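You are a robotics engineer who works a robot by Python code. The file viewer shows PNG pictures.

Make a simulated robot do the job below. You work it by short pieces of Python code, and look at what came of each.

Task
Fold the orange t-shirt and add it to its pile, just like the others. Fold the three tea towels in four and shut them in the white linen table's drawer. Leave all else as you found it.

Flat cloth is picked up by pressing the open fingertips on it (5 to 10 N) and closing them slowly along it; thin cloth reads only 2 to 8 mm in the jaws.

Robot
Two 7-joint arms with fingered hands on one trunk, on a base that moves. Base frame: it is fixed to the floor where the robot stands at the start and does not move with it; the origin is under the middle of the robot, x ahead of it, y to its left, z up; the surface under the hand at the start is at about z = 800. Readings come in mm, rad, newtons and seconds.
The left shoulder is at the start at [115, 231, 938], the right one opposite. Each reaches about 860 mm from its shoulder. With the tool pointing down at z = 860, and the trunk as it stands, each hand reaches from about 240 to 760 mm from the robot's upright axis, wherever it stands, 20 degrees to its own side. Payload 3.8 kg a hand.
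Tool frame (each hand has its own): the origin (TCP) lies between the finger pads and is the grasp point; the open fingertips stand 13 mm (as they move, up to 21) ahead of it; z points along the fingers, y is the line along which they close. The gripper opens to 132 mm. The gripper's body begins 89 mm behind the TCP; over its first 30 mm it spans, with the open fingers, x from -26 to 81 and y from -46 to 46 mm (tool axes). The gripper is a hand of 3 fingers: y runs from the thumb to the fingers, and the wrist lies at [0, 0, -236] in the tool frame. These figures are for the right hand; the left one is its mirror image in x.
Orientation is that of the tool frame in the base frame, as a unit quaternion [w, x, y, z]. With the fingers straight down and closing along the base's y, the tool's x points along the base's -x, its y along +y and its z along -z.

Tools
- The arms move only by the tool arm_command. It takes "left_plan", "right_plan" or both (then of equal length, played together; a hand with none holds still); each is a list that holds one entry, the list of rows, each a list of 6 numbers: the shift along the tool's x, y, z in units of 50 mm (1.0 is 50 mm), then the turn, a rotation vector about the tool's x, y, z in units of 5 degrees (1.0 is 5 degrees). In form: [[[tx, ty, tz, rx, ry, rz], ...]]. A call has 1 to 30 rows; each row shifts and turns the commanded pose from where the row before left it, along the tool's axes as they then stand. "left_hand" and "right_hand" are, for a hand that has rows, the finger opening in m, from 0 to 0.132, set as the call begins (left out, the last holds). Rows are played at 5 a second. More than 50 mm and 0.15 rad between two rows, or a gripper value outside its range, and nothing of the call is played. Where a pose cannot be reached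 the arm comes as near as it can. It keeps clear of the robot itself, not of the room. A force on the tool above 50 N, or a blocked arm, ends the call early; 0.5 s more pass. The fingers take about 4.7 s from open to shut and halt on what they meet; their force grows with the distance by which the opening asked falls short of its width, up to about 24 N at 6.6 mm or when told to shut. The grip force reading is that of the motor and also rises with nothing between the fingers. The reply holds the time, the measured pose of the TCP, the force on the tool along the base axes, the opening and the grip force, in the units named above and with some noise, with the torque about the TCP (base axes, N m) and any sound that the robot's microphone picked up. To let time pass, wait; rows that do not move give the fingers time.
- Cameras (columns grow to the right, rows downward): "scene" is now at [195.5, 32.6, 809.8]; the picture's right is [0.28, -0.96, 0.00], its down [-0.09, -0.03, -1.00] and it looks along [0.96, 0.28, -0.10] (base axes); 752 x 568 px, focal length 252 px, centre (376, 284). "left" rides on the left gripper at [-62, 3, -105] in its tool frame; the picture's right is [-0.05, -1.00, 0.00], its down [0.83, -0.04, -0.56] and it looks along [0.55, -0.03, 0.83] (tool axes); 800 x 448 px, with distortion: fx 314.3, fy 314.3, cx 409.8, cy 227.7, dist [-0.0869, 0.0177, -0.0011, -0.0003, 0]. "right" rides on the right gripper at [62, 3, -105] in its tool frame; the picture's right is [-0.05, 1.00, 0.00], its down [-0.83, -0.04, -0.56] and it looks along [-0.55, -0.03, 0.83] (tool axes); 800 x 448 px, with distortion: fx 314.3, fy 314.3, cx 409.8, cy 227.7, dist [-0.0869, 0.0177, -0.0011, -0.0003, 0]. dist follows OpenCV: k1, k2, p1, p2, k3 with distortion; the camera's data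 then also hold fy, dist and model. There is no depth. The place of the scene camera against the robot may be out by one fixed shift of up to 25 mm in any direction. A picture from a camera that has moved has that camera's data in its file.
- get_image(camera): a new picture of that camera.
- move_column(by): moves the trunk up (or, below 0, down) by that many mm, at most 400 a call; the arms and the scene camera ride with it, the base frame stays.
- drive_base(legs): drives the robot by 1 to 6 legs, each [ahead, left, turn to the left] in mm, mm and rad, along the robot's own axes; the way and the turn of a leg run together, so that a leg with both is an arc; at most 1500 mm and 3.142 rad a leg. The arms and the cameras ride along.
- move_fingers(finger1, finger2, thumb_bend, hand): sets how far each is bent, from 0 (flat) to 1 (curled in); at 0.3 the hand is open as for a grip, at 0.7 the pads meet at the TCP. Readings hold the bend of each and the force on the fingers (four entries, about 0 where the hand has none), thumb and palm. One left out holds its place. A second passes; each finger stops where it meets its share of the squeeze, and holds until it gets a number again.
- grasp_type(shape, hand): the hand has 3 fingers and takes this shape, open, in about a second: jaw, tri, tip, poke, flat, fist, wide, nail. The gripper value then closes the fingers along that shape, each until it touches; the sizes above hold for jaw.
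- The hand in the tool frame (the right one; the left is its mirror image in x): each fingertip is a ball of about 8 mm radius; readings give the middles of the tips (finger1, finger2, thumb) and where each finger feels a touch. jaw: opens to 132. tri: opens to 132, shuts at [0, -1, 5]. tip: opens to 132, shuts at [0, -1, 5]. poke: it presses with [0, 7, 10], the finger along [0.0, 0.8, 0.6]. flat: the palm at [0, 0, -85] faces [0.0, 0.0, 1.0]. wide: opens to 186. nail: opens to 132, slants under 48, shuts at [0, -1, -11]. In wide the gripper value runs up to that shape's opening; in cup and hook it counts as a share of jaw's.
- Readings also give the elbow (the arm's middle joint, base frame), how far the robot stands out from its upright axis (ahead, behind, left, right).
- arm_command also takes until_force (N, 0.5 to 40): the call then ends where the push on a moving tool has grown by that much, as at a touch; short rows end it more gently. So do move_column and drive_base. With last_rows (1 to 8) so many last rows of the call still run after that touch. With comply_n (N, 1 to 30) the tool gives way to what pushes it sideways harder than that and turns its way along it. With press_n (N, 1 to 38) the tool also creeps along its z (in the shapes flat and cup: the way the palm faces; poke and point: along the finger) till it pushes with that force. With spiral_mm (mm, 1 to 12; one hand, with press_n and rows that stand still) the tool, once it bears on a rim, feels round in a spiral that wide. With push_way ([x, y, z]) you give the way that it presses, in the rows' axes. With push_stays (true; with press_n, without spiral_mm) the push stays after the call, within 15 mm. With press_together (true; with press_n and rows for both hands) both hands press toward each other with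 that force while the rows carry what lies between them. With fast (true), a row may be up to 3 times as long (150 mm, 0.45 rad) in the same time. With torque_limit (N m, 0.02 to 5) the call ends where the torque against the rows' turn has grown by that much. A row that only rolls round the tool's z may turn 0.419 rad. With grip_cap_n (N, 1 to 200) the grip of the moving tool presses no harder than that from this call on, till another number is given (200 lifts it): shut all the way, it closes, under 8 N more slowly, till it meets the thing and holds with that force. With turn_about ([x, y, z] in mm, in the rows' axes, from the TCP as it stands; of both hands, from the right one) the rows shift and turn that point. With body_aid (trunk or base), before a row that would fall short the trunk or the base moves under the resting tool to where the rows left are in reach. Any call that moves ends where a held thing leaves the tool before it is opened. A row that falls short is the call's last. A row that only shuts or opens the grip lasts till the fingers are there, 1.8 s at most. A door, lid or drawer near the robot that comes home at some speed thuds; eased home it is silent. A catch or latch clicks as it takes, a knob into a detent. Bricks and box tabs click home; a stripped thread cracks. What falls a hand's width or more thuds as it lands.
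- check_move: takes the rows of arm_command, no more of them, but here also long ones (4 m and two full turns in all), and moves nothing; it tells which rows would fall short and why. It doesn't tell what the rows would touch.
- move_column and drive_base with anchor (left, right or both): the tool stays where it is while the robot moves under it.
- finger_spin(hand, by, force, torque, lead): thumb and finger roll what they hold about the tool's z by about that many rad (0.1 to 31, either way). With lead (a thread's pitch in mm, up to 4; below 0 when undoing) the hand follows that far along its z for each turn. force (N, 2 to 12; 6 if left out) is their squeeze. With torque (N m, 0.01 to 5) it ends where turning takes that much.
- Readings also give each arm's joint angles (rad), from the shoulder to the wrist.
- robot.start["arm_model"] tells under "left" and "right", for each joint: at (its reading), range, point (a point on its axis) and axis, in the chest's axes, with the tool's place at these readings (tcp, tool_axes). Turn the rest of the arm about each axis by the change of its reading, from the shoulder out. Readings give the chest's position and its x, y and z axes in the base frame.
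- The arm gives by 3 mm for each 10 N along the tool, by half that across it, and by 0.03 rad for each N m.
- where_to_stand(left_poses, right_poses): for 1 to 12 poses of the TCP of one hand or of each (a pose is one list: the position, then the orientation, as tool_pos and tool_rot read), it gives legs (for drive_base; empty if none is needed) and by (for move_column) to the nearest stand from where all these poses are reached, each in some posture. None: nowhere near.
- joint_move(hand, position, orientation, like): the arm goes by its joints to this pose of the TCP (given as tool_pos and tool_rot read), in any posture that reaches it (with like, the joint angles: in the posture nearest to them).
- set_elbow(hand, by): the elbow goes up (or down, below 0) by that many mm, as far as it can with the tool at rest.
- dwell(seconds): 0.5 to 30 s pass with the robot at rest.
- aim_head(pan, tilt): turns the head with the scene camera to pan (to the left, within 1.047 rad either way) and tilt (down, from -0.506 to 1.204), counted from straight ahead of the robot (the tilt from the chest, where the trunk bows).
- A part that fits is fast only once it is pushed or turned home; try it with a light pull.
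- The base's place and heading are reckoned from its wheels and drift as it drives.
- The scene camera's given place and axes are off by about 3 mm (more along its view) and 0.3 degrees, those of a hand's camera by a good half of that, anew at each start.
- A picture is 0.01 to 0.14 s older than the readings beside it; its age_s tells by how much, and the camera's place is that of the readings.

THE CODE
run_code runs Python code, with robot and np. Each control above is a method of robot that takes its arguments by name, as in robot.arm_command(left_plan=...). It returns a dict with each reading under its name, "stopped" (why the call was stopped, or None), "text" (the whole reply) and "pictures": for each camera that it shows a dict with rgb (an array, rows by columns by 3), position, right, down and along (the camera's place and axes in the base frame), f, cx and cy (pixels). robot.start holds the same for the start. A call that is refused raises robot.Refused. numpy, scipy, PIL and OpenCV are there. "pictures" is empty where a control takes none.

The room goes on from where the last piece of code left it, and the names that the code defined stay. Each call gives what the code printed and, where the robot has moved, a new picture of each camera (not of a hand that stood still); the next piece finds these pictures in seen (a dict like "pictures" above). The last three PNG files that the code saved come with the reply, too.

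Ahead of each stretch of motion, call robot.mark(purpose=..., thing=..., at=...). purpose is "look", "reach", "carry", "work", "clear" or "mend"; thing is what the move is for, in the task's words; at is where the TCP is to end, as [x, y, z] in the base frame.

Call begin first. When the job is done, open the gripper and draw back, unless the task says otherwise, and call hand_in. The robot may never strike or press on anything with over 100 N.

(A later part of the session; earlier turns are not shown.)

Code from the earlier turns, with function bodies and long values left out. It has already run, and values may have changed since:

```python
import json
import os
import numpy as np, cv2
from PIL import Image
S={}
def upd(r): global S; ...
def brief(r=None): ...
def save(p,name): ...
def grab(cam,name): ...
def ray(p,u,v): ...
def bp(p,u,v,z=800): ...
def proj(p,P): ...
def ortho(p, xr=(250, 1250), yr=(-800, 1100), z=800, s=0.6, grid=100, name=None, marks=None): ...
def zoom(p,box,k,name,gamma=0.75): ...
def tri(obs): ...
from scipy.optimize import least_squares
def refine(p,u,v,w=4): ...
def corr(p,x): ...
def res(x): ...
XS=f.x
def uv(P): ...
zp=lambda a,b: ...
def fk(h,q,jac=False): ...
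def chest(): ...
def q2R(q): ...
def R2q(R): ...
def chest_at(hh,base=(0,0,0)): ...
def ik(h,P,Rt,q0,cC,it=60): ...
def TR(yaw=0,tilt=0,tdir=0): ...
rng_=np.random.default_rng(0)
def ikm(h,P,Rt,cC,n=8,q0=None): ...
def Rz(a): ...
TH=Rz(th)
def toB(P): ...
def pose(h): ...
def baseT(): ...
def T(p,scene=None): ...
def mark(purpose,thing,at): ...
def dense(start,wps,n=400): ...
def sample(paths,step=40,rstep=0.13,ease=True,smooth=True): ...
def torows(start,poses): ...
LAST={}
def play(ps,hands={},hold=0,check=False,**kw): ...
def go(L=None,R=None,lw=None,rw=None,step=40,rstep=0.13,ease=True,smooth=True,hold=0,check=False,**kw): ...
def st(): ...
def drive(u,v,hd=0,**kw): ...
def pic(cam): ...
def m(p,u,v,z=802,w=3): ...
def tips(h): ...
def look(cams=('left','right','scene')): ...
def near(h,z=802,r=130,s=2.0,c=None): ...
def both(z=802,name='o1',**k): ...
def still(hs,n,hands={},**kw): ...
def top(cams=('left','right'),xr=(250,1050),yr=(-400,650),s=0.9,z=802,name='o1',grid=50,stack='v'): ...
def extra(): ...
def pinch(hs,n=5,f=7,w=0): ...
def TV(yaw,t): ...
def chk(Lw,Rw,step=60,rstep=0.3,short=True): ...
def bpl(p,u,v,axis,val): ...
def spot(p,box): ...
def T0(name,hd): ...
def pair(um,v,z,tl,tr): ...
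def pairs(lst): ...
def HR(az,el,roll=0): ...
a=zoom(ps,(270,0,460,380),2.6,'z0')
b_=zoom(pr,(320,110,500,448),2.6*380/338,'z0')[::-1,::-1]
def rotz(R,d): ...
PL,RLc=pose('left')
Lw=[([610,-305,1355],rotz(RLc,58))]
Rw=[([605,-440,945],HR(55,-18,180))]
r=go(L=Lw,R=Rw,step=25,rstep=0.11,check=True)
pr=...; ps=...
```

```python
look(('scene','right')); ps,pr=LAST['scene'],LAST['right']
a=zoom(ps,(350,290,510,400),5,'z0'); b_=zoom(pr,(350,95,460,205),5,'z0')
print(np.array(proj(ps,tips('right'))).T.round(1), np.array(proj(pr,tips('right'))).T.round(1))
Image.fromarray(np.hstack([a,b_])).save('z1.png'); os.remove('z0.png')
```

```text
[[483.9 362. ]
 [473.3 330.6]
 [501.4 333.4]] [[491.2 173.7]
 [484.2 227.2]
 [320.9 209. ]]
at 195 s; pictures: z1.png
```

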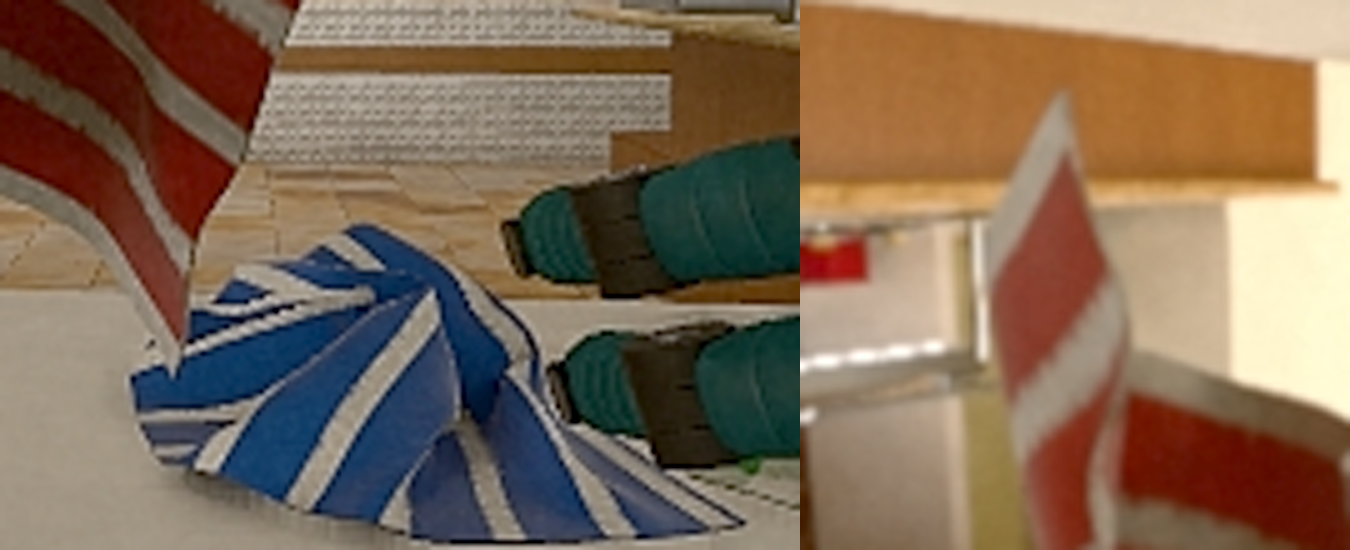

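```python
fs=sorted(os.listdir('pics')); print(len(fs),fs[:12],fs[-6:])
im=Image.open('pics/'+[f for f in fs if f.endswith('png')][-1]); print(im.info)
```

```text
494 ['000_left.json', '000_left.png', '000_right.json', '000_right.png', '000_scene.json', '000_scene.png', '001_left.json', '001_left.png', '001_right.json', '001_right.png', '001_scene.json', '001_scene.png'] ['238_scene.json', '238_scene.png', '239_scene.json', '239_scene.png', '240_right.json', '240_right.png']
{}
at 195 s; pictures: none, as the robot has not moved
```

```python
print(open('pics/239_scene.json').read())
seenk=None
for f in fs:
    if f.endswith('_scene.json'):
        j=json.load(open('pics/'+f)); key=tuple(np.round(j['position'],-1))
        if key!=seenk: print(f,j['position'],j.get('time_s'),np.round(j['along'],2))
        seenk=key
```

```text
{"position": [418.8, -300.7, 1003.0], "right": [0.2149, -0.9766, 0.0], "down": [-0.0003, -0.0001, -1.0], "along": [0.9766, 0.2149, -0.0004], "f": 252.0, "cx": 376.0, "cy": 284.0, "age_s": 0.04}
000_scene.json [195.5, 32.6, 809.8] None [ 0.96  0.28 -0.1 ]
004_scene.json [217.1, -0.0, 1042.1] None [ 0.82 -0.   -0.57]
006_scene.json [187.0, 81.0, 1053.7] None [ 0.61  0.63 -0.48]
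008_scene.json [186.9, -81.0, 1053.7] None [ 0.61 -0.63 -0.48]
013_scene.json [133.1, 217.7, 1053.7] None [ 0.87  0.12 -0.48]
043_scene.json [365.8, 248.5, 1054.1] None [ 0.87  0.12 -0.48]
060_scene.json [415.6, 257.8, 945.7] None [ 0.87  0.11 -0.48]
109_scene.json [297.1, 256.3, 945.9] None [ 0.87  0.12 -0.48]
130_scene.json [333.2, 14.9, 945.3] None [ 0.87  0.12 -0.48]
131_scene.json [333.2, 15.0, 945.3] None [ 0.87  0.12 -0.48]
136_scene.json [333.0, 14.9, 944.1] None [ 0.87  0.12 -0.48]
141_scene.json [333.1, 15.0, 945.3] None [ 0.87  0.12 -0.48]
148_scene.json [332.6, 14.7, 945.4] None [ 0.87  0.12 -0.48]
159_scene.json [315.6, 68.8, 992.1] None [ 0.8   0.59 -0.1 ]
167_scene.json [347.1, 799.5, 980.0] None [ 0.89  0.41 -0.2 ]
177_scene.json [363.0, 662.8, 978.9] None [ 0.89  0.41 -0.2 ]
211_scene.json [420.2, -312.3, 950.7] None [ 0.9   0.1  -0.43]
226_scene.json [418.8, -300.7, 1003.1] None [ 0.98  0.21 -0.  ]
at 195 s; pictures: none, as the robot has not moved
```

```python
def ld(n):
    j=json.load(open('pics/'+n+'.json')); p={k:(np.array(v) if isinstance(v,list) else v) for k,v in j.items()}; p['rgb']=np.array(Image.open('pics/'+n+'.png').convert('RGB')); return p
def tipT(P,R,w,k,h):
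    y=w/2+8; t={'t':[0,-y-1,4.2],'a':[12,y,5],'b':[-12,y,5]}[k]; return np.array(P)+R@np.array(t)
D_=[('013_scene',tipT([544.2,432,860.2],TR(90),49.6,'t','l'),243,265),('013_scene',tipT([434.5,-59,860],TR(90),50,'t','r'),554,298),
('141_scene',tipT([482.4,126.6,867.9],TR(180,10,-90),34.5,'t','r'),97.3,281.7),('141_scene',tipT([653.1,126.6,867.9],TR(0,10,-90),34,'t','l'),265,208.3),
('141_scene',tipT([653.1,126.6,867.9],TR(0,10,-90),34,'a','l'),223.3,220.7),('141_scene',tipT([653.1,126.6,867.9],TR(0,10,-90),34,'b','l'),232.7,216.7),
('177_scene',tipT([637.2,575.6,900.1],TV(175,45),36.5,'t','r'),456,312),('177_scene',tipT([637.2,575.6,900.1],TV(175,45),36.5,'b','r'),508,381),('177_scene',tipT([806.7,563.5,900.3],TV(-4,26),36.2,'t','l'),501,301),
('060_scene',tipT([721.1,452.7,881.4],TR(92),28.4,'t','l'),146,205),('060_scene',tipT([817.8,-31,879],TR(115),28,'t','r'),519,194),
('211_scene',tipT([520.9,-321.9,859.4],TR(180),39.7,'t','l'),251,313),
('239_scene',tips('right')[0],470,366.4),('239_scene',tips('right')[1],461,337)]
CP={n:ld(n) for n in set(d[0] for d in D_)}
def res2(x):
    r_=[]
    for n,P,u,v in D_:
        xx=x.copy(); xx[:3]=TH@x[:3]; r_.append(np.array(proj(corr(CP[n],xx),toB(P)))-(u,v))
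    return np.concatenate(r_+[0.5*res(x)[:-3],x[3:6]/0.005])
print('old',res2(XS)[:28].reshape(-1,2).round(1).tolist())
f=least_squares(res2,XS,loss='soft_l1',f_scale=3); print(f.x.round(4)); print(res2(f.x)[:28].reshape(-1,2).round(1).tolist())
```

```text
old [[2.6, 1.2], [3.2, -0.8], [2.4, -2.5], [5.3, 0.6], [3.5, -1.4], [3.6, -2.1], [10.8, -6.2], [15.1, -8.6], [4.2, -2.8], [3.9, 1.2], [4.4, -0.3], [10.6, -5.6], [13.9, -4.4], [12.3, -6.4]]
[ 2.6480e+00 -7.6008e+00 -4.4661e+00 -8.8000e-03 -3.6000e-03 -4.0000e-03]
[[1.1, 0.7], [-1.9, 1.9], [-2.0, 0.8], [1.6, 2.3], [0.3, 0.0], [0.7, -0.9], [-1.0, -1.2], [-0.1, -4.0], [-1.6, -0.3], [1.9, 2.7], [1.0, 1.9], [0.8, -1.3], [3.0, 1.4], [2.1, -0.7]]
at 195 s; pictures: none, as the robot has not moved
```

```python
XS=f.x.copy(); look(('scene','right')); ps,pr=LAST['scene'],LAST['right']
C_,e=tri([(ps,385,364.5),(pr,402.8,113)]); print(C_.round(1),e)
X,e=tri([(ps,387.5,343),(pr,415,154)]); print('long edge',X.round(1),e)
X,e=tri([(ps,370,334),(pr,388,150)]); print('short edge',X.round(1),e)
P,R=pose('right'); print('in tool',(R.T@(C_-P)).round(1))
```

```text
[ 673.3 -347.6  900. ] [array([-0.1,  0.8]), array([-0.3,  1.2])]
long edge [ 661.9 -350.8  928.4] [array([-0.1,  0.7]), array([-0.2,  1. ])]
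short edge [ 707.4 -325.6  927.3] [array([-0.4,  1.6]), array([-0.6,  2.4])]
in tool [  7.3  -3.  123.4]
at 195 s; pictures: none, as the robot has not moved
```

```python
Rg=HR(44,-18,180); G=C_+22*np.array([.21,.22,.95]); Pg=G-4.5*Rg[:,2]
Rw=[(Pg-45*Rg[:,2],Rg),(Pg,Rg)]
r=go(R=Rw,step=[25,15],check=True)
if 'every row' in r['text']:
    mark('reach','red tea towel',Pg); go(R=Rw,rw=34,step=[25,15]); st()
    look(('scene','right')); ps,pr=LAST['scene'],LAST['right']; zoom(ps,(320,290,480,400),5,'z1')
```

```text
8 rows; every row is in reach
right fingertips at the last pose, as now bent (base frame): [[690.0, -229.0, 910.0], [694.0, -224.0, 933.0], [744.0, -269.0, 922.0]]
t 197.4 base [ 1.59164e+02 -3.59493e+02 -1.40000e-02] h 180.0 stopped None sound None
  left [ 611.3 -305.2 1354.1] yaw 169 z [ 0.71  0.28 -0.64] F [-0.2  0.4 -0.2] w 0.0 gf 23.9 q [ 2.96  0.81 -1.41  1.5  -1.52  2.01  2.32] elb z 1393.8
  right [ 674.9 -345.   923.2] yaw 44 z [ 0.68  0.67 -0.3 ] F [-0.2  0.5  0. ] w 34.2 gf 0.0 q [ 2.14  0.98 -2.07  2.28  2.81  0.9  -2.54] elb z 1181.0
at 197 s; pictures: scene, right, z1.png
```

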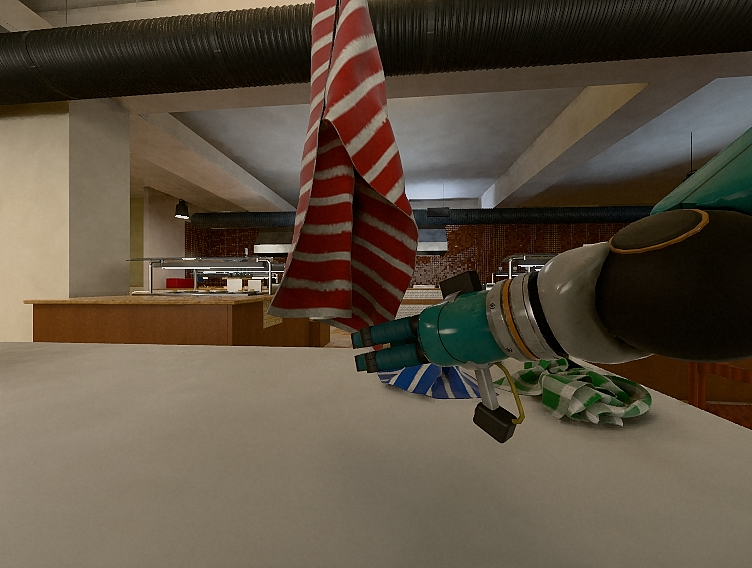

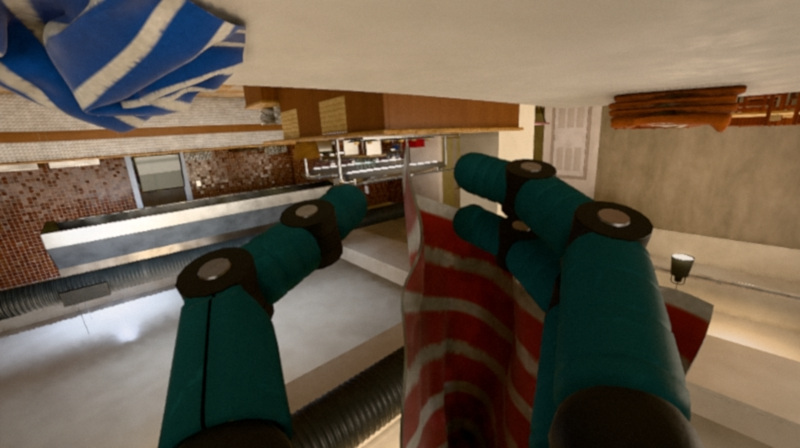

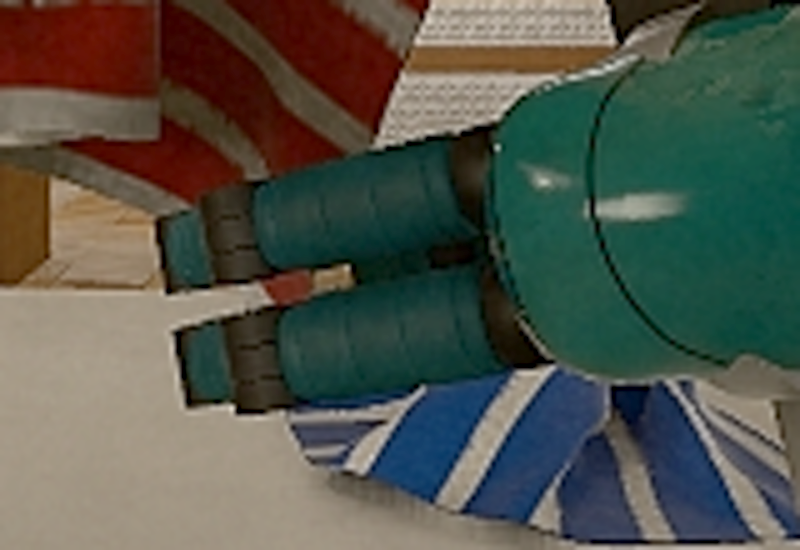

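```python
still(('right',),3,{'right':0}); st(); print(S['right_fingertips'])
```

```text
t 200.4 base [ 1.59164e+02 -3.59493e+02 -1.40000e-02] h 180.0 stopped None sound None
  left [ 611.3 -305.2 1354.1] yaw 169 z [ 0.71  0.28 -0.64] F [-0.5  0.4 -0.2] w 0.0 gf 23.8 q [ 2.96  0.81 -1.41  1.5  -1.52  2.01  2.32] elb z 1393.8
  right [ 674.6 -344.9  923. ] yaw 44 z [ 0.68  0.67 -0.3 ] F [-0.4  0.4 -0.2] w 0.0 gf 24.1 q [ 2.14  0.98 -2.07  2.28  2.81  0.9  -2.54] elb z 1181.0
[[12.3, 6.0, 6.1], [-11.8, 3.6, 5.5], [0.1, -3.6, 4.4]]
at 201 s; pictures: scene, right
```

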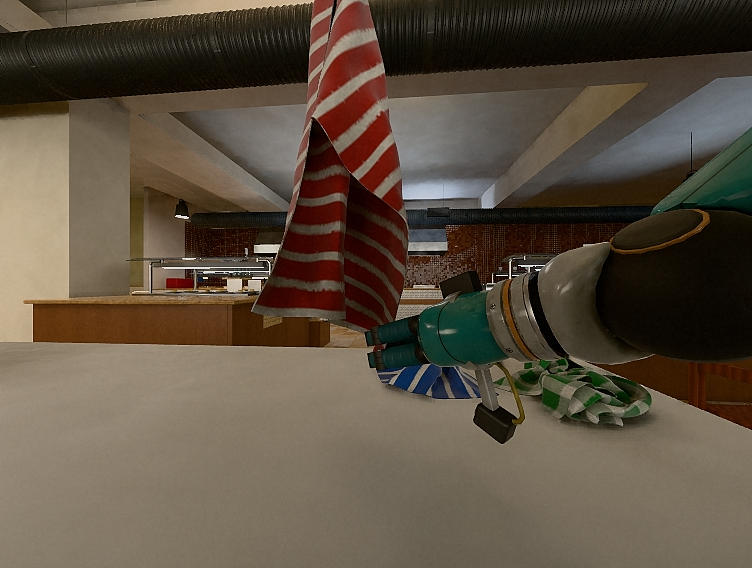

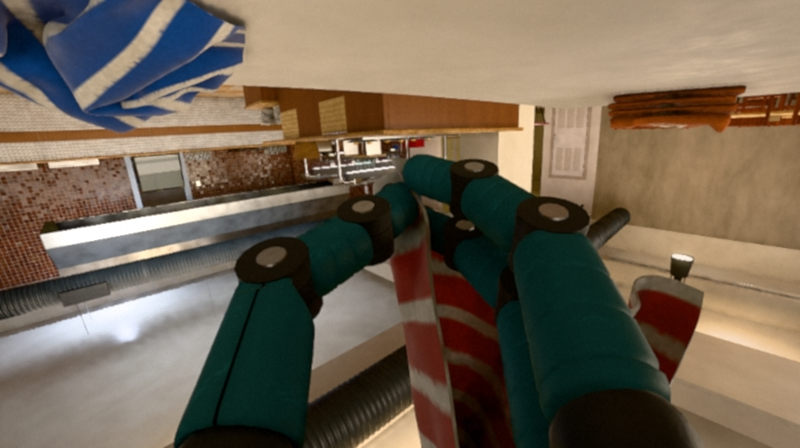

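```python
Lw=[([610,-220,1290],TR(140,48,-5)),([600,-150,1180],TR(115,52,-40)),([600,-170,1090],HR(-60,-35,0))]
Rw=[([665,-420,1020],HR(52,-35,180)),([640,-460,1190],HR(65,-50,180)),([620,-400,1335],HR(72,-52,180))]
r=go(L=Lw,R=Rw,step=32,check=True)
q=S['right_joint angles']
for P,R in sample({'left':Lw,'right':Rw},32)['right']:
    c,C=chest(); q,e=ik('right',toB(P),TH@R,q,(c,C)); print(q.round(2),round(e,1))
```

```text
16 rows; right hand would fall short: row 5, 6, 7, 8, 9, 10, 11, 12, 13, 14, 15, 16 (row 5: joint 1, 3, 5 at its end (1 is at the shoulder); short by 11.0 mm and 0.035 rad; another posture of the arm reaches the last pose; with body_aid the robot looks for a place from which the rows are in reach)
left fingertips at the last pose, as now bent (base frame): [[609.0, -90.0, 1077.0], [617.0, -101.0, 1098.0], [625.0, -85.0, 1088.0]]
right fingertips at the last pose, as now bent (base frame): [[660.0, -316.0, 1323.0], [666.0, -298.0, 1338.0], [671.0, -310.0, 1332.0]]
[ 2.24  1.02 -2.13  2.3   2.83  0.82 -2.51] 0.0
[ 2.48  1.07 -2.32  2.32  2.82  0.66 -2.38] 0.1
[ 2.67  1.12 -2.43  2.32  2.83  0.46 -2.33] 0.0
[ 2.84  1.15 -2.53  2.29  2.83  0.26 -2.27] 0.0
[ 2.94  1.21 -2.54  2.21  2.83 -0.   -2.26] 10.0
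[ 2.94  1.29 -2.54  2.19  2.83 -0.08 -2.34] 22.5
[ 2.94  1.36 -2.54  2.17  2.83 -0.15 -2.41] 49.5
[ 2.94  1.41 -2.54  2.15  2.83 -0.21 -2.46] 78.8
[ 2.94  1.44 -2.54  2.12  2.83 -0.27 -2.51] 109.0
[ 2.94  1.44 -2.54  2.08  2.83 -0.34 -2.54] 139.2
[ 2.94  1.47 -2.54  2.1   2.83 -0.31 -2.58] 167.5
[ 2.94  1.55 -2.54  2.23  2.83 -0.13 -2.63] 195.2
[ 2.94  1.6  -2.54  2.35  2.83  0.06 -2.68] 222.4
[ 2.94  1.61 -2.54  2.44  2.83  0.23 -2.72] 249.3
[ 2.94  1.58 -2.54  2.48  2.83  0.34 -2.73] 276.4
[ 2.94  1.54 -2.54  2.48  2.83  0.4  -2.71] 290.4
at 203 s; pictures: scene
```

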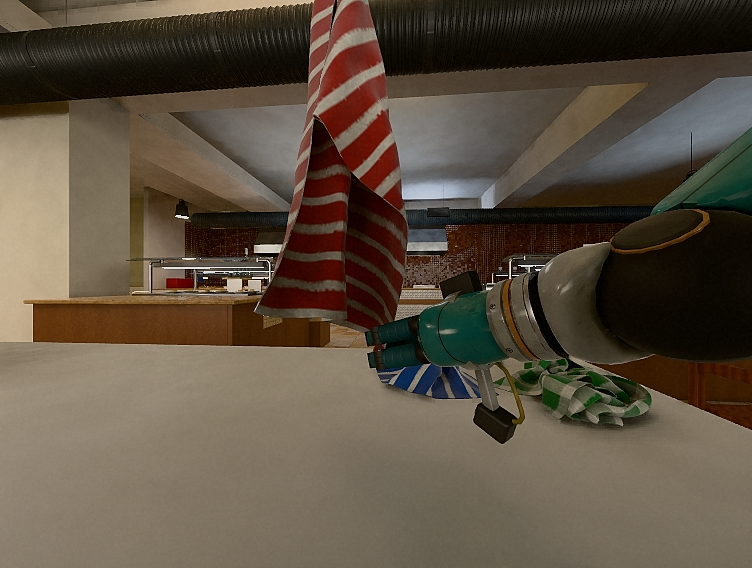

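```python
def sim(h,ps,pr_=True):
    q=S[h+'_joint angles']; c,C=chest(); mx=0
    for i,(P,R) in enumerate(ps):
        q,e=ik(h,toB(P),TH@R,q,(c,C)); mx=max(mx,e)
        if pr_ and (i%3==0 or i==len(ps)-1): print(i,q.round(2),round(e,1))
    return mx
Lw=[([612,-280,1345],TR(150,50,8)),([610,-220,1290],TR(135,48,-10)),([600,-150,1180],TR(115,52,-40)),([600,-170,1090],HR(-60,-35,0))]
Rw=[([660,-400,935],HR(75,-10,180)),([640,-450,1040],HR(85,-22,180)),([630,-460,1190],HR(80,-42,180)),([620,-400,1335],HR(75,-50,180))]
r=go(L=Lw,R=Rw,step=34,check=True); sim('right',sample({'left':Lw,'right':Rw},34)['right'])
```

```text
18 rows; every row is in reach
left fingertips at the last pose, as now bent (base frame): [[609.0, -91.0, 1077.0], [617.0, -101.0, 1098.0], [625.0, -85.0, 1088.0]]
right fingertips at the last pose, as now bent (base frame): [[661.0, -316.0, 1323.0], [665.0, -298.0, 1338.0], [672.0, -310.0, 1332.0]]
0 [ 2.11  1.04 -2.07  2.26  2.7   0.8  -2.51] 0.0
3 [ 1.69  1.3  -1.63  2.08  1.24  0.25 -1.43] 0.0
6 [ 2.32  1.4  -2.2   2.01  0.56  0.56 -0.62] 0.1
9 [ 2.92  1.38 -2.53  1.95  0.21  0.71 -0.01] 0.0
12 [ 2.94  1.1  -2.54  1.44  0.24  1.27  0.21] 64.1
15 [ 2.94  0.74 -2.54  0.75  0.27  1.78  0.56] 78.3
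17 [ 2.94  0.56 -2.54  0.39  0.27  1.96  0.76] 63.9
at 203 s; pictures: scene
```

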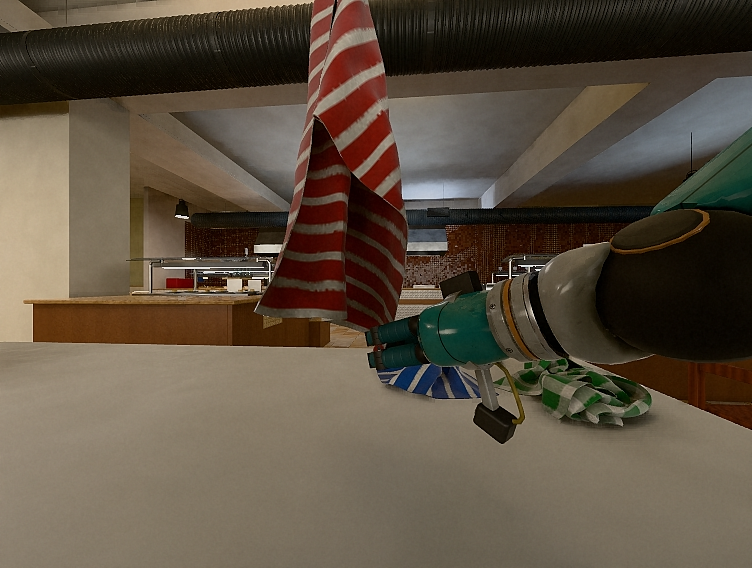

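```python
Lw[0]=([612,-285,1335],Lw[0][1])
ps_=sample({'left':Lw,'right':Rw},34); print(np.round([np.linalg.norm(a[0]-b[0]) for a,b in zip(ps_['left'],ps_['right'])]))
mark('carry','red tea towel',[620,-400,1335]); play(ps_); st(); extra()
mark('clear','red tea towel',[560,-130,1030])
go(L=[[600,-168,1090],([560,-130,1030],HR(-60,-30,0))],lw=46,step=[0.5,25],hold=2); st()
look(); ps,pr,pl=LAST['scene'],LAST['right'],LAST['left']
```

```text
[437. 435. 430. 424. 417. 398. 372. 348. 327. 313. 308. 309. 312. 314.
 318. 324. 332. 337.]
t 207.8 base [ 1.59164e+02 -3.59493e+02 -1.40000e-02] h 180.0 stopped None sound None
  left [ 599.5 -170.3 1090.2] yaw 120 z [ 0.41 -0.71 -0.57] F [-0.4  0.5 -0.3] w 0.0 gf 23.9 q [ 2.15  2.03 -1.45  2.3  -0.82  0.72  1.12] elb z 1199.0
  right [ 619.3 -398.7 1335. ] yaw 75 z [ 0.17  0.62 -0.77] F [-0.3  0.  -0.8] w 0.0 gf 24.0 q [ 2.78  1.1  -1.47  1.31 -0.66  1.46  1.28] elb z 1346.2
   >> stops so far: 1
t 211.1 base [ 1.59164e+02 -3.59493e+02 -1.40000e-02] h 180.0 stopped None sound None
  left [ 558.8 -130.  1029.9] yaw 120 z [ 0.44 -0.75 -0.5 ] F [ 0.2  0.5 -0.2] w 46.4 gf 0.0 q [ 2.12  2.28 -1.72  2.41 -0.62  0.61  0.65] elb z 1176.9
  right [ 619.3 -398.9 1335. ] yaw 74 z [ 0.17  0.62 -0.77] F [-0.3  0.5 -0.8] w 0.0 gf 23.9 q [ 2.78  1.1  -1.47  1.31 -0.67  1.45  1.29] elb z 1345.1
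at 212 s; pictures: scene, right, left
```

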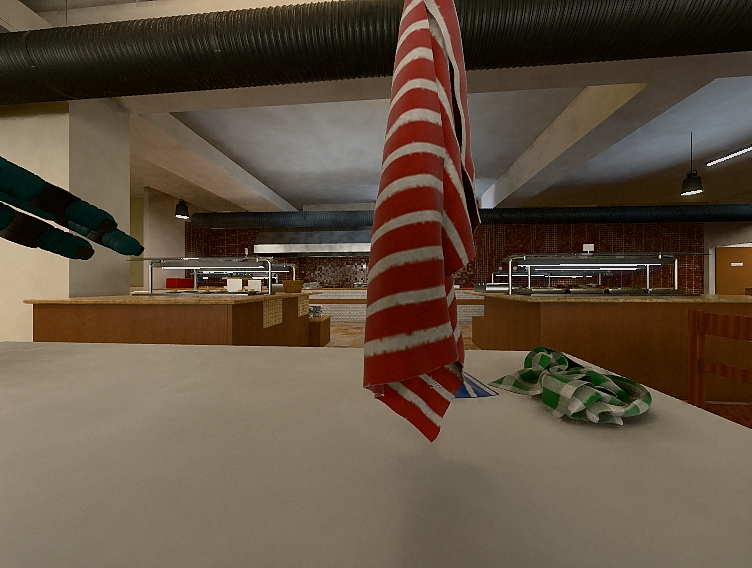

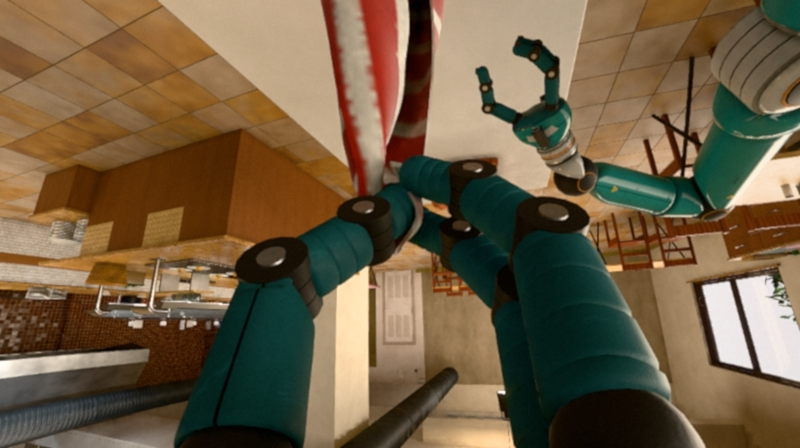

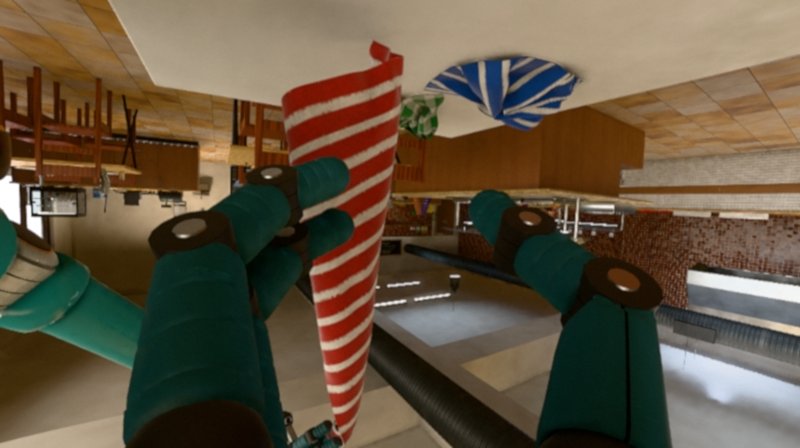

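```python
look(); ps,pr,pl=LAST['scene'],LAST['right'],LAST['left']
a=zoom(ps,(340,0,510,460),2.2,'z0'); b_=zoom(pr,(300,0,500,280),3.6,'z0'); os.remove('z0.png')
Image.fromarray(np.hstack([a[:1000],b_[:1000]])).save('z1.png')
print(tri([(ps,432,442),(pl,374,41)]))
for az,el,ro in((35,-55,250),(20,-55,235),(0,-55,215),(-30,-55,190)):
    print(az,el,ro,end=' '); chk(None,[([640,-350,1345],HR(az,el,ro))])
print(HR(75,-90,250).round(2)==TR(5).round(2))
```

```text
(array([ 662.16015674, -401.18999739,  816.7837081 ]), [array([-0.2,  1.3]), array([0.3, 1. ])])
35 -55 250 right hand would fall short: row 1 (row 1: joint 1, 7 at its end (1 is at the shoulder); short by 7.0 mm and 0.262 rad; another posture of the arm reaches the last pose; with body_aid the robot looks for a place from which the rows are in reach)
20 -55 235 right hand would fall short: row 1 (row 1: joint 1, 7 at its end (1 is at the shoulder); short by 9.0 mm and 0.297 rad; another posture of the arm reaches the last pose; with body_aid the robot looks for a place from which the rows are in reach)
0 -55 215 right hand would fall short: row 1 (row 1: joint 1, 7 at its end (1 is at the shoulder); short by 9.0 mm and 0.314 rad; another posture of the arm reaches the last pose; with body_aid the robot looks for a place from which the rows are in reach)
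-30 -55 190 right hand would fall short: row 1 (row 1: joint 1, 7 at its end (1 is at the shoulder); short by 7.0 mm and 0.279 rad; the last pose is in reach with the trunk moved by 50.0 mm; with body_aid the robot looks for a place from which the rows are in reach)
[[ True  True  True]
 [ True  True  True]
 [ True  True  True]]
at 215 s; pictures: scene, z1.png
```

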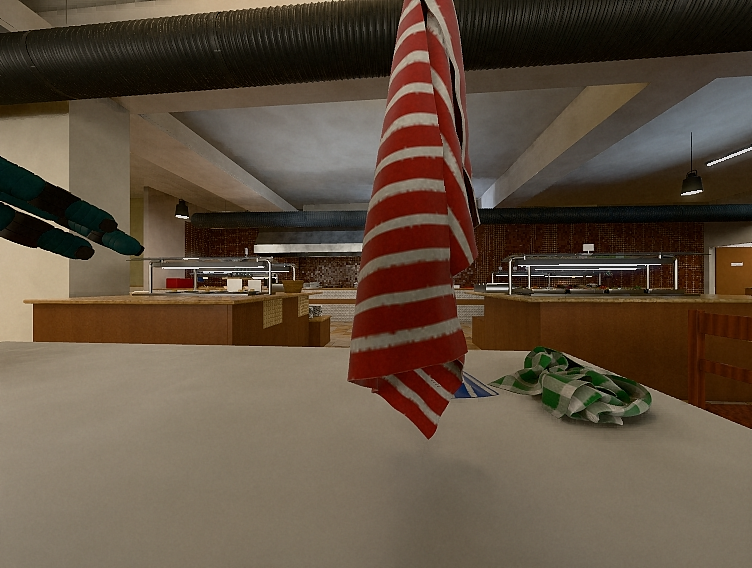

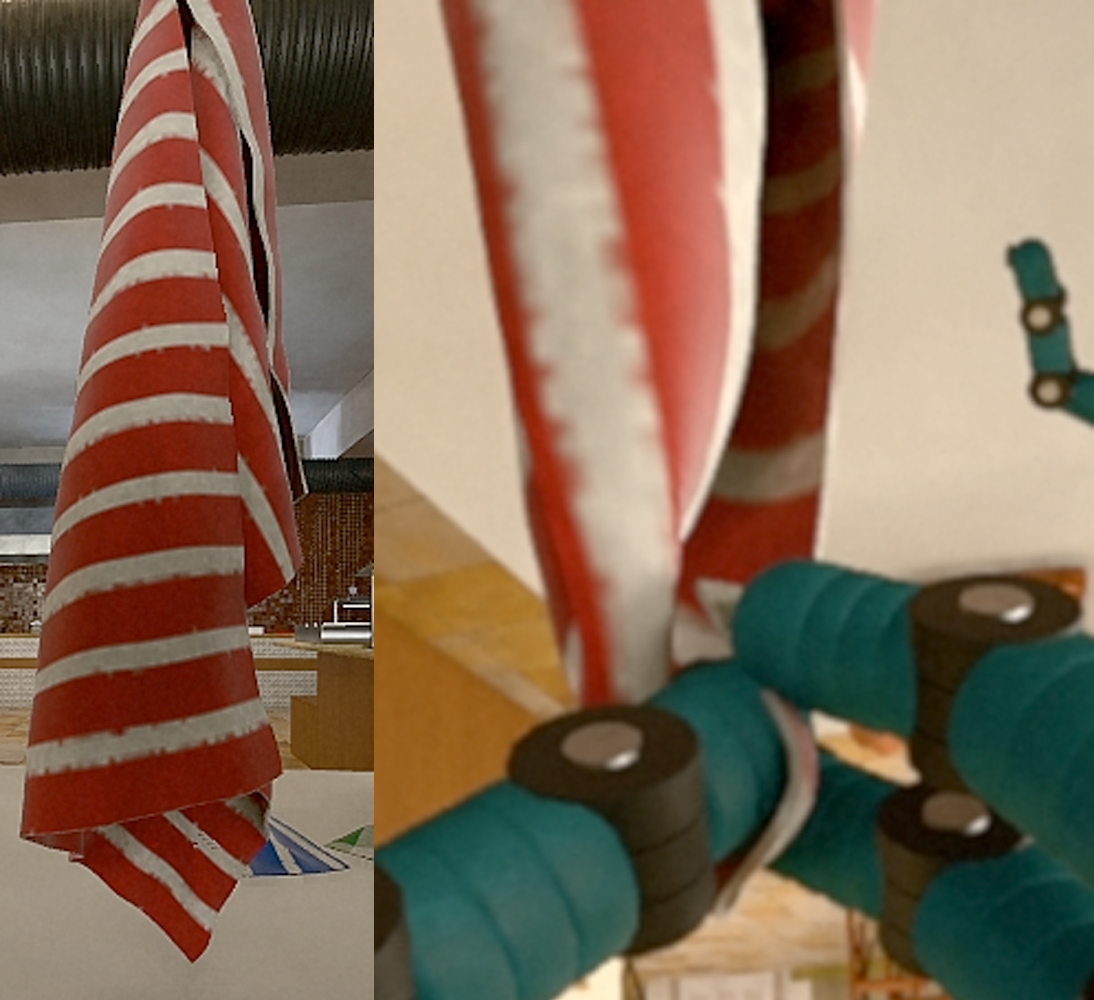

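```python
mark('reach','red tea towel',[560,-180,960])
r=robot.move_column(by=80,anchor='both'); upd(r); LAST['r']=r; st(); extra()
for az,el,ro in((35,-55,235),(20,-55,220),(10,-55,215)):
    print(az,el,ro,end=' '); chk([([560,-110,980],HR(-40,-28,0))],[([690,-330,1350],HR(az,el,ro))])
```

```text
t 217.2 base [ 1.59164e+02 -3.59493e+02 -1.40000e-02] h 260.0 stopped None sound None
  left [ 559.9 -129.9 1028.7] yaw 120 z [ 0.43 -0.75 -0.5 ] F [-0.3  0.7 -0.1] w 46.4 gf 0.1 q [ 1.96  1.91 -2.21  2.25 -0.25  0.36  0.05] elb z 1283.2
  right [ 620.7 -398.8 1333.1] yaw 75 z [ 0.17  0.62 -0.77] F [ 0.2 -0.  -0.7] w 0.0 gf 23.4 q [ 2.37  1.09 -1.57  1.44 -0.63  1.22  1.14] elb z 1413.9
   >> stops so far: 1
35 -55 235 every row is in reach
20 -55 220 every row is in reach
10 -55 215 every row is in reach
at 218 s; pictures: scene
```

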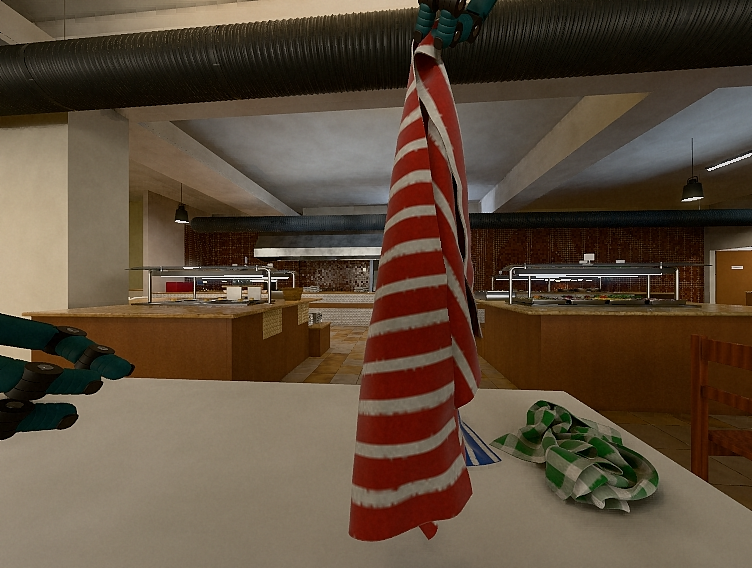

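```python
p_old=ps; ps=pic('scene'); print('B',tri([(p_old,467,349),(ps,472,493)]))
Lw=[([565,-150,1010],HR(-42,-36,0))]; Rw=[([690,-330,1355],HR(10,-55,215))]
r=go(L=Lw,R=Rw,step=25,rstep=0.11,check=True)
if 'every row' in r['text']:
    go(L=Lw,R=Rw,step=25,rstep=0.11,hold=4); st(); extra()
    look(); ps,pr,pl=LAST['scene'],LAST['right'],LAST['left']
```

```text
B (array([ 587.41826692, -419.76843808,  943.03728717]), [array([1.3, 0.1]), array([-1.4, -0.3])])
17 rows; every row is in reach
left fingertips at the last pose, as now bent (base frame): [[560.0, -96.0, 998.0], [572.0, -104.0, 1018.0], [600.0, -48.0, 1009.0]]
right fingertips at the last pose, as now bent (base frame): [[720.0, -226.0, 1349.0], [740.0, -235.0, 1359.0], [728.0, -237.0, 1352.0]]
t 221.8 base [ 1.59164e+02 -3.59493e+02 -1.40000e-02] h 260.0 stopped None sound None
  left [ 564.9 -150.6 1011.1] yaw 138 z [ 0.61 -0.54 -0.58] F [-0.   0.4 -0.2] w 46.4 gf 0.0 q [ 1.92  1.84 -2.14  2.49 -2.58  0.27  2.59] elb z 1287.0
  right [ 688.8 -329.8 1357. ] yaw -20 z [ 0.57  0.1  -0.81] F [ 0.   0.8 -1. ] w 0.0 gf 24.4 q [ 2.77  0.54 -2.1   1.1  -0.76  1.2   2.88] elb z 1487.0
   >> stops so far: 1
at 222 s; pictures: scene, right, left
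```

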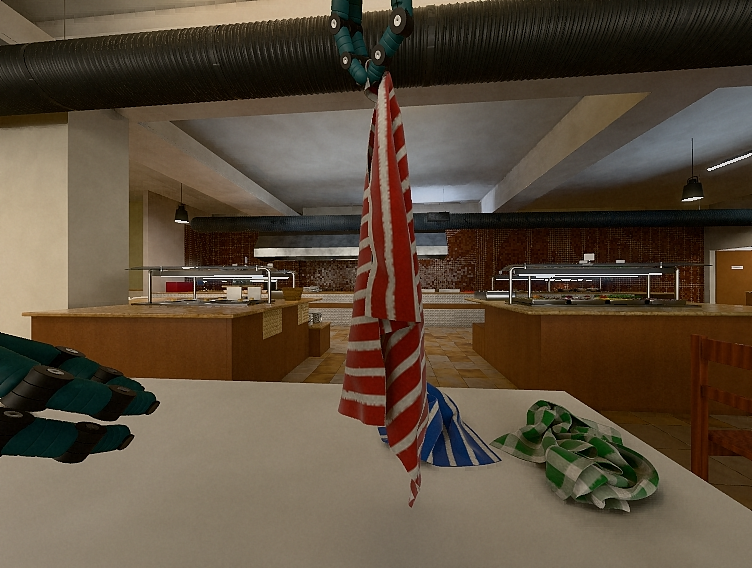

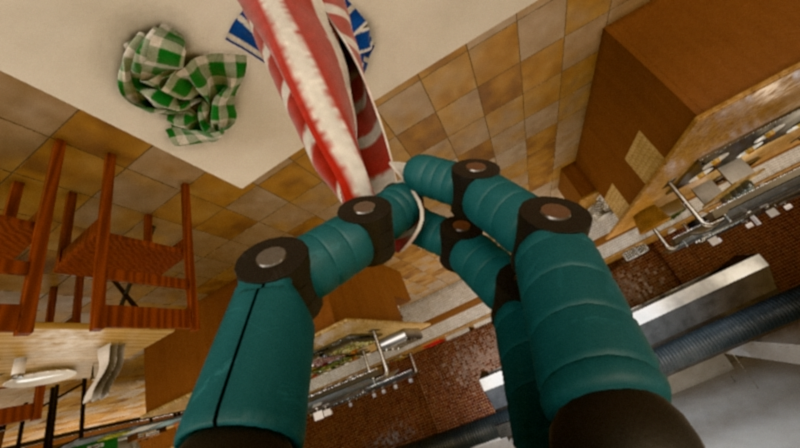

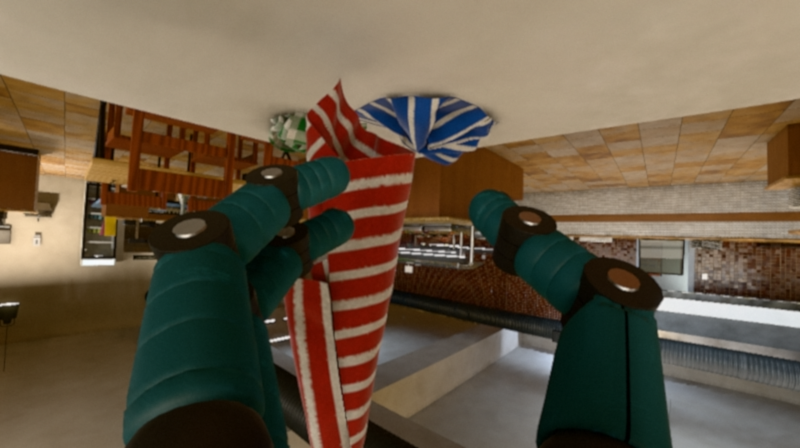

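```python
look(); ps,pr,pl=LAST['scene'],LAST['right'],LAST['left']
a=zoom(ps,(320,240,450,520),3.6,'z0'); b_=zoom(pl,(270,70,430,350),3.6,'z0')[::-1,::-1]; os.remove('z0.png')
Image.fromarray(np.hstack([a,b_])).save('z1.png')
```

```text
at 222 s; pictures: z1.png
```

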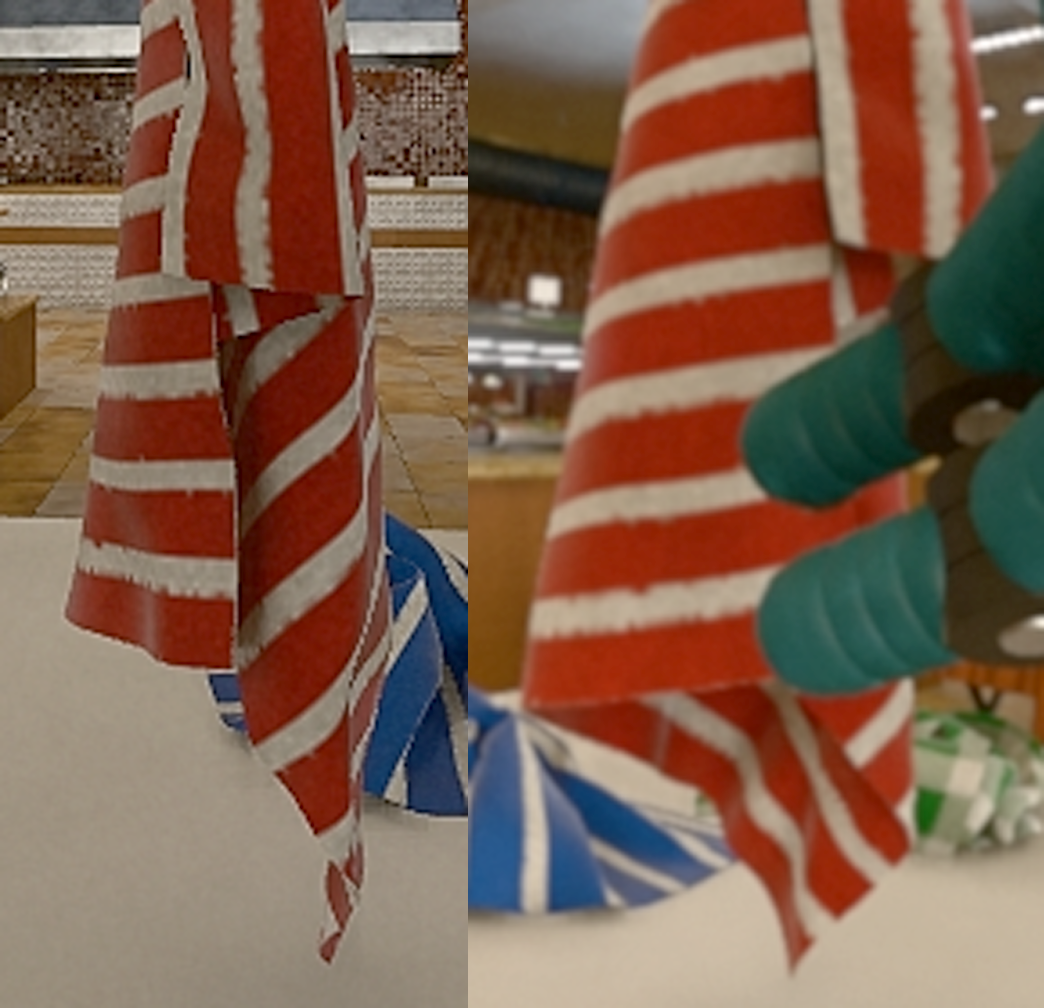

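```python
def zs(x,y): return (320+x/3.6-.4,240+y/3.6-.4)
def zl(x,y): return (430-(x-468)/3.6-.6,350-y/3.6-.6)
def t2(n,a,b): X,e=tri([(ps,*zs(*a)),(pl,*zl(*b))]); print(n,X.round(0),e); return X
t2('D',(162,273),(836,243)); t2('D stripe2',(260,288),(938,256)); t2('A',(330,962),(792,972))
t2('long edge at stripe5',(211,290),(832,260)); t2('long edge stripe4',(216,378),(836,350))
t2('inner corner',(258,330),(850,328)); t2('left sil',(66,618),(524,706))
d=ray(ps,*zs(236,668))[0]
for uu in (660,680,700): X=ps['position']+(uu-ps['position'][0])/d[0]*d; print(X.round(0),np.round(proj(pl,X)))
```

```text
D [ 656. -327. 1069.] [array([0.4, 1.7]), array([0.4, 1.9])]
D stripe2 [ 643. -357. 1067.] [array([0.3, 1.3]), array([0.3, 1.3])]
A [ 696. -380.  831.] [array([ 0., -0.]), array([-0., -0.])]
long edge at stripe5 [ 667. -341. 1064.] [array([-0. , -0.1]), array([-0. , -0.1])]
long edge stripe4 [ 665. -343. 1038.] [array([-0.1, -0.7]), array([-0.2, -0.8])]
inner corner [ 671. -356. 1049.] [array([0.4, 2.2]), array([0.6, 2.3])]
left sil [ 725. -282.  931.] [array([-0. , -0.8]), array([-0.3, -0.9])]
[ 660. -349.  951.] [323. 167.]
[ 680. -349.  939.] [340. 160.]
[ 700. -348.  928.] [355. 154.]
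at 222 s; pictures: none, as the robot has not moved
```

```python
t2('tail1',(262,760),(850,755)); t2('tail2',(335,850),(905,815)); t2('tail3',(345,900),(890,870))
# null-space search for more clockwise turn of the right hand
c,C=chest(); q0=np.array(S['right_joint angles'])
for P in ([690,-330,1355],[660,-400,1355],[640,-450,1355]):
  for az,ro in((10,235),(10,255),(-10,235),(10,275)):
    best=None
    for i in range(12):
        q,e=ik('right',toB(P),TH@HR(az,-55,ro),q0+rng_.normal(0,.45,7)*(i>0),(c,C))
        if e<1 and abs(q[4]-q0[4])<1.6 and q[5]>0 and q[6]>1: 
            if best is None or q[6]<best[6]: best=q
    print(P,az,ro,None if best is None else best.round(2))
```

```text
tail1 [ 664. -357.  920.] [array([0. , 0.6]), array([0.2, 0.5])]
tail2 [ 657. -379.  899.] [array([0. , 0.7]), array([0.3, 0.5])]
tail3 [ 664. -383.  878.] [array([0.1, 1. ]), array([0.4, 0.7])]
[690, -330, 1355] 10 235 [ 2.93  0.37 -2.54  1.08 -0.25  1.08  2.97]
[690, -330, 1355] 10 255 None
[690, -330, 1355] -10 235 None
[690, -330, 1355] 10 275 None
[660, -400, 1355] 10 235 None
[660, -400, 1355] 10 255 None
[660, -400, 1355] -10 235 None
[660, -400, 1355] 10 275 None
[640, -450, 1355] 10 235 None
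[640, -450, 1355] 10 255 None
[640, -450, 1355] -10 235 None
[640, -450, 1355] 10 275 None
at 222 s; pictures: none, as the robot has not moved
```

```python
Lw=[([575,-265,945],HR(-38,-38,0))]; Rw=[([660,-305,1380],HR(12,-54,213))]
r=go(L=Lw,R=Rw,step=25,rstep=0.11,check=True)
if 'every row' in r['text']:
    mark('reach','red tea towel',[665,-355,878]); go(L=Lw,R=Rw,step=20,rstep=0.11,lw=36,hold=4); st(); extra()
    look(); ps,pr,pl=LAST['scene'],LAST['right'],LAST['left']
```

```text
7 rows; every row is in reach
left fingertips at the last pose, as now bent (base frame): [[586.0, -210.0, 933.0], [599.0, -217.0, 951.0], [623.0, -159.0, 943.0]]
right fingertips at the last pose, as now bent (base frame): [[689.0, -203.0, 1372.0], [708.0, -214.0, 1383.0], [696.0, -217.0, 1377.0]]
t 227.2 base [ 1.59164e+02 -3.59493e+02 -1.40000e-02] h 260.0 stopped None sound None
  left [ 574.3 -264.5  945.7] yaw 142 z [ 0.62 -0.49 -0.62] F [-0.1  0.4 -0.1] w 35.4 gf 0.1 q [ 0.55  0.97 -0.61  2.47 -2.56  1.14  2.23] elb z 1012.0
  right [ 660.1 -305.3 1380. ] yaw -16 z [ 0.57  0.13 -0.81] F [-0.2  0.1 -0.7] w 0.0 gf 23.9 q [ 2.82  0.52 -2.05  1.07 -0.74  1.25  2.85] elb z 1494.0
   >> stops so far: 1
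at 228 s; pictures: scene, right, left
```

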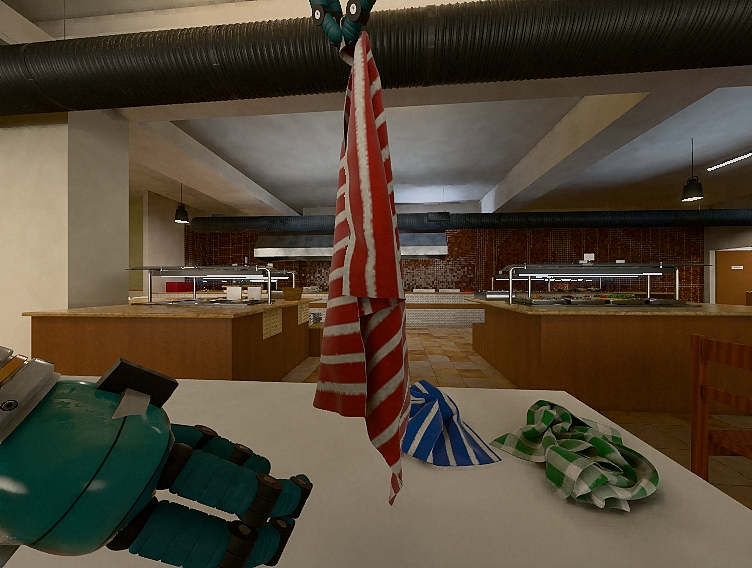

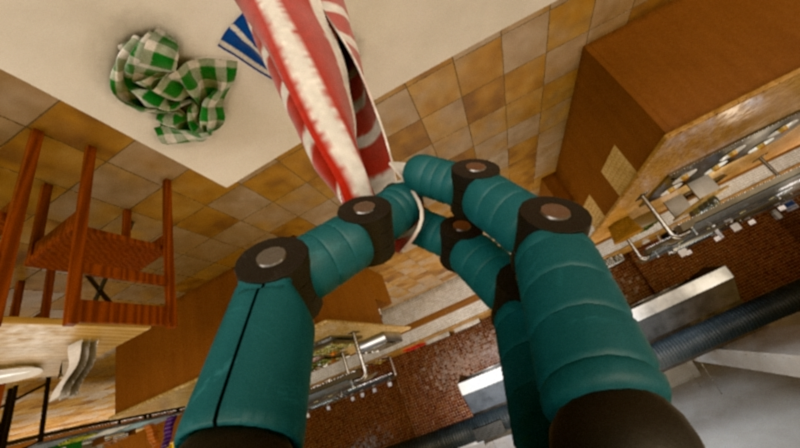

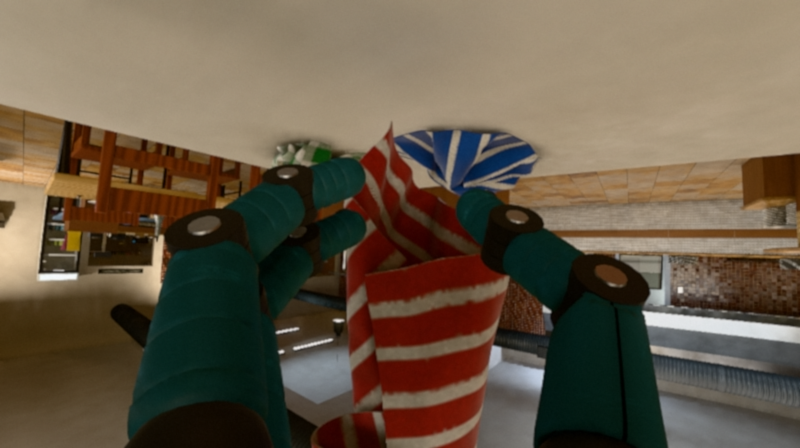

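```python
look(('scene','left')); ps,pl=LAST['scene'],LAST['left']
a=zoom(ps,(340,400,430,520),7,'z0'); b_=zoom(pl,(330,110,470,290),4.667,'z0')[::-1,::-1]; os.remove('z0.png')
Image.fromarray(np.hstack([a[:840],b_[:840]])).save('z1.png')
A_,e=tri([(ps,391,505),(pl,392,122)]); print(A_.round(1),e); print(tri([(ps,365,417),(pl,366,275)]))
```

```text
[ 669.1 -356.1  854.8] [array([0., 0.]), array([-0.,  0.])]
(array([ 622.93502311, -332.3132011 ,  977.59513843]), [array([0.2, 0.6]), array([0.5, 0.7])])
at 228 s; pictures: z1.png
```

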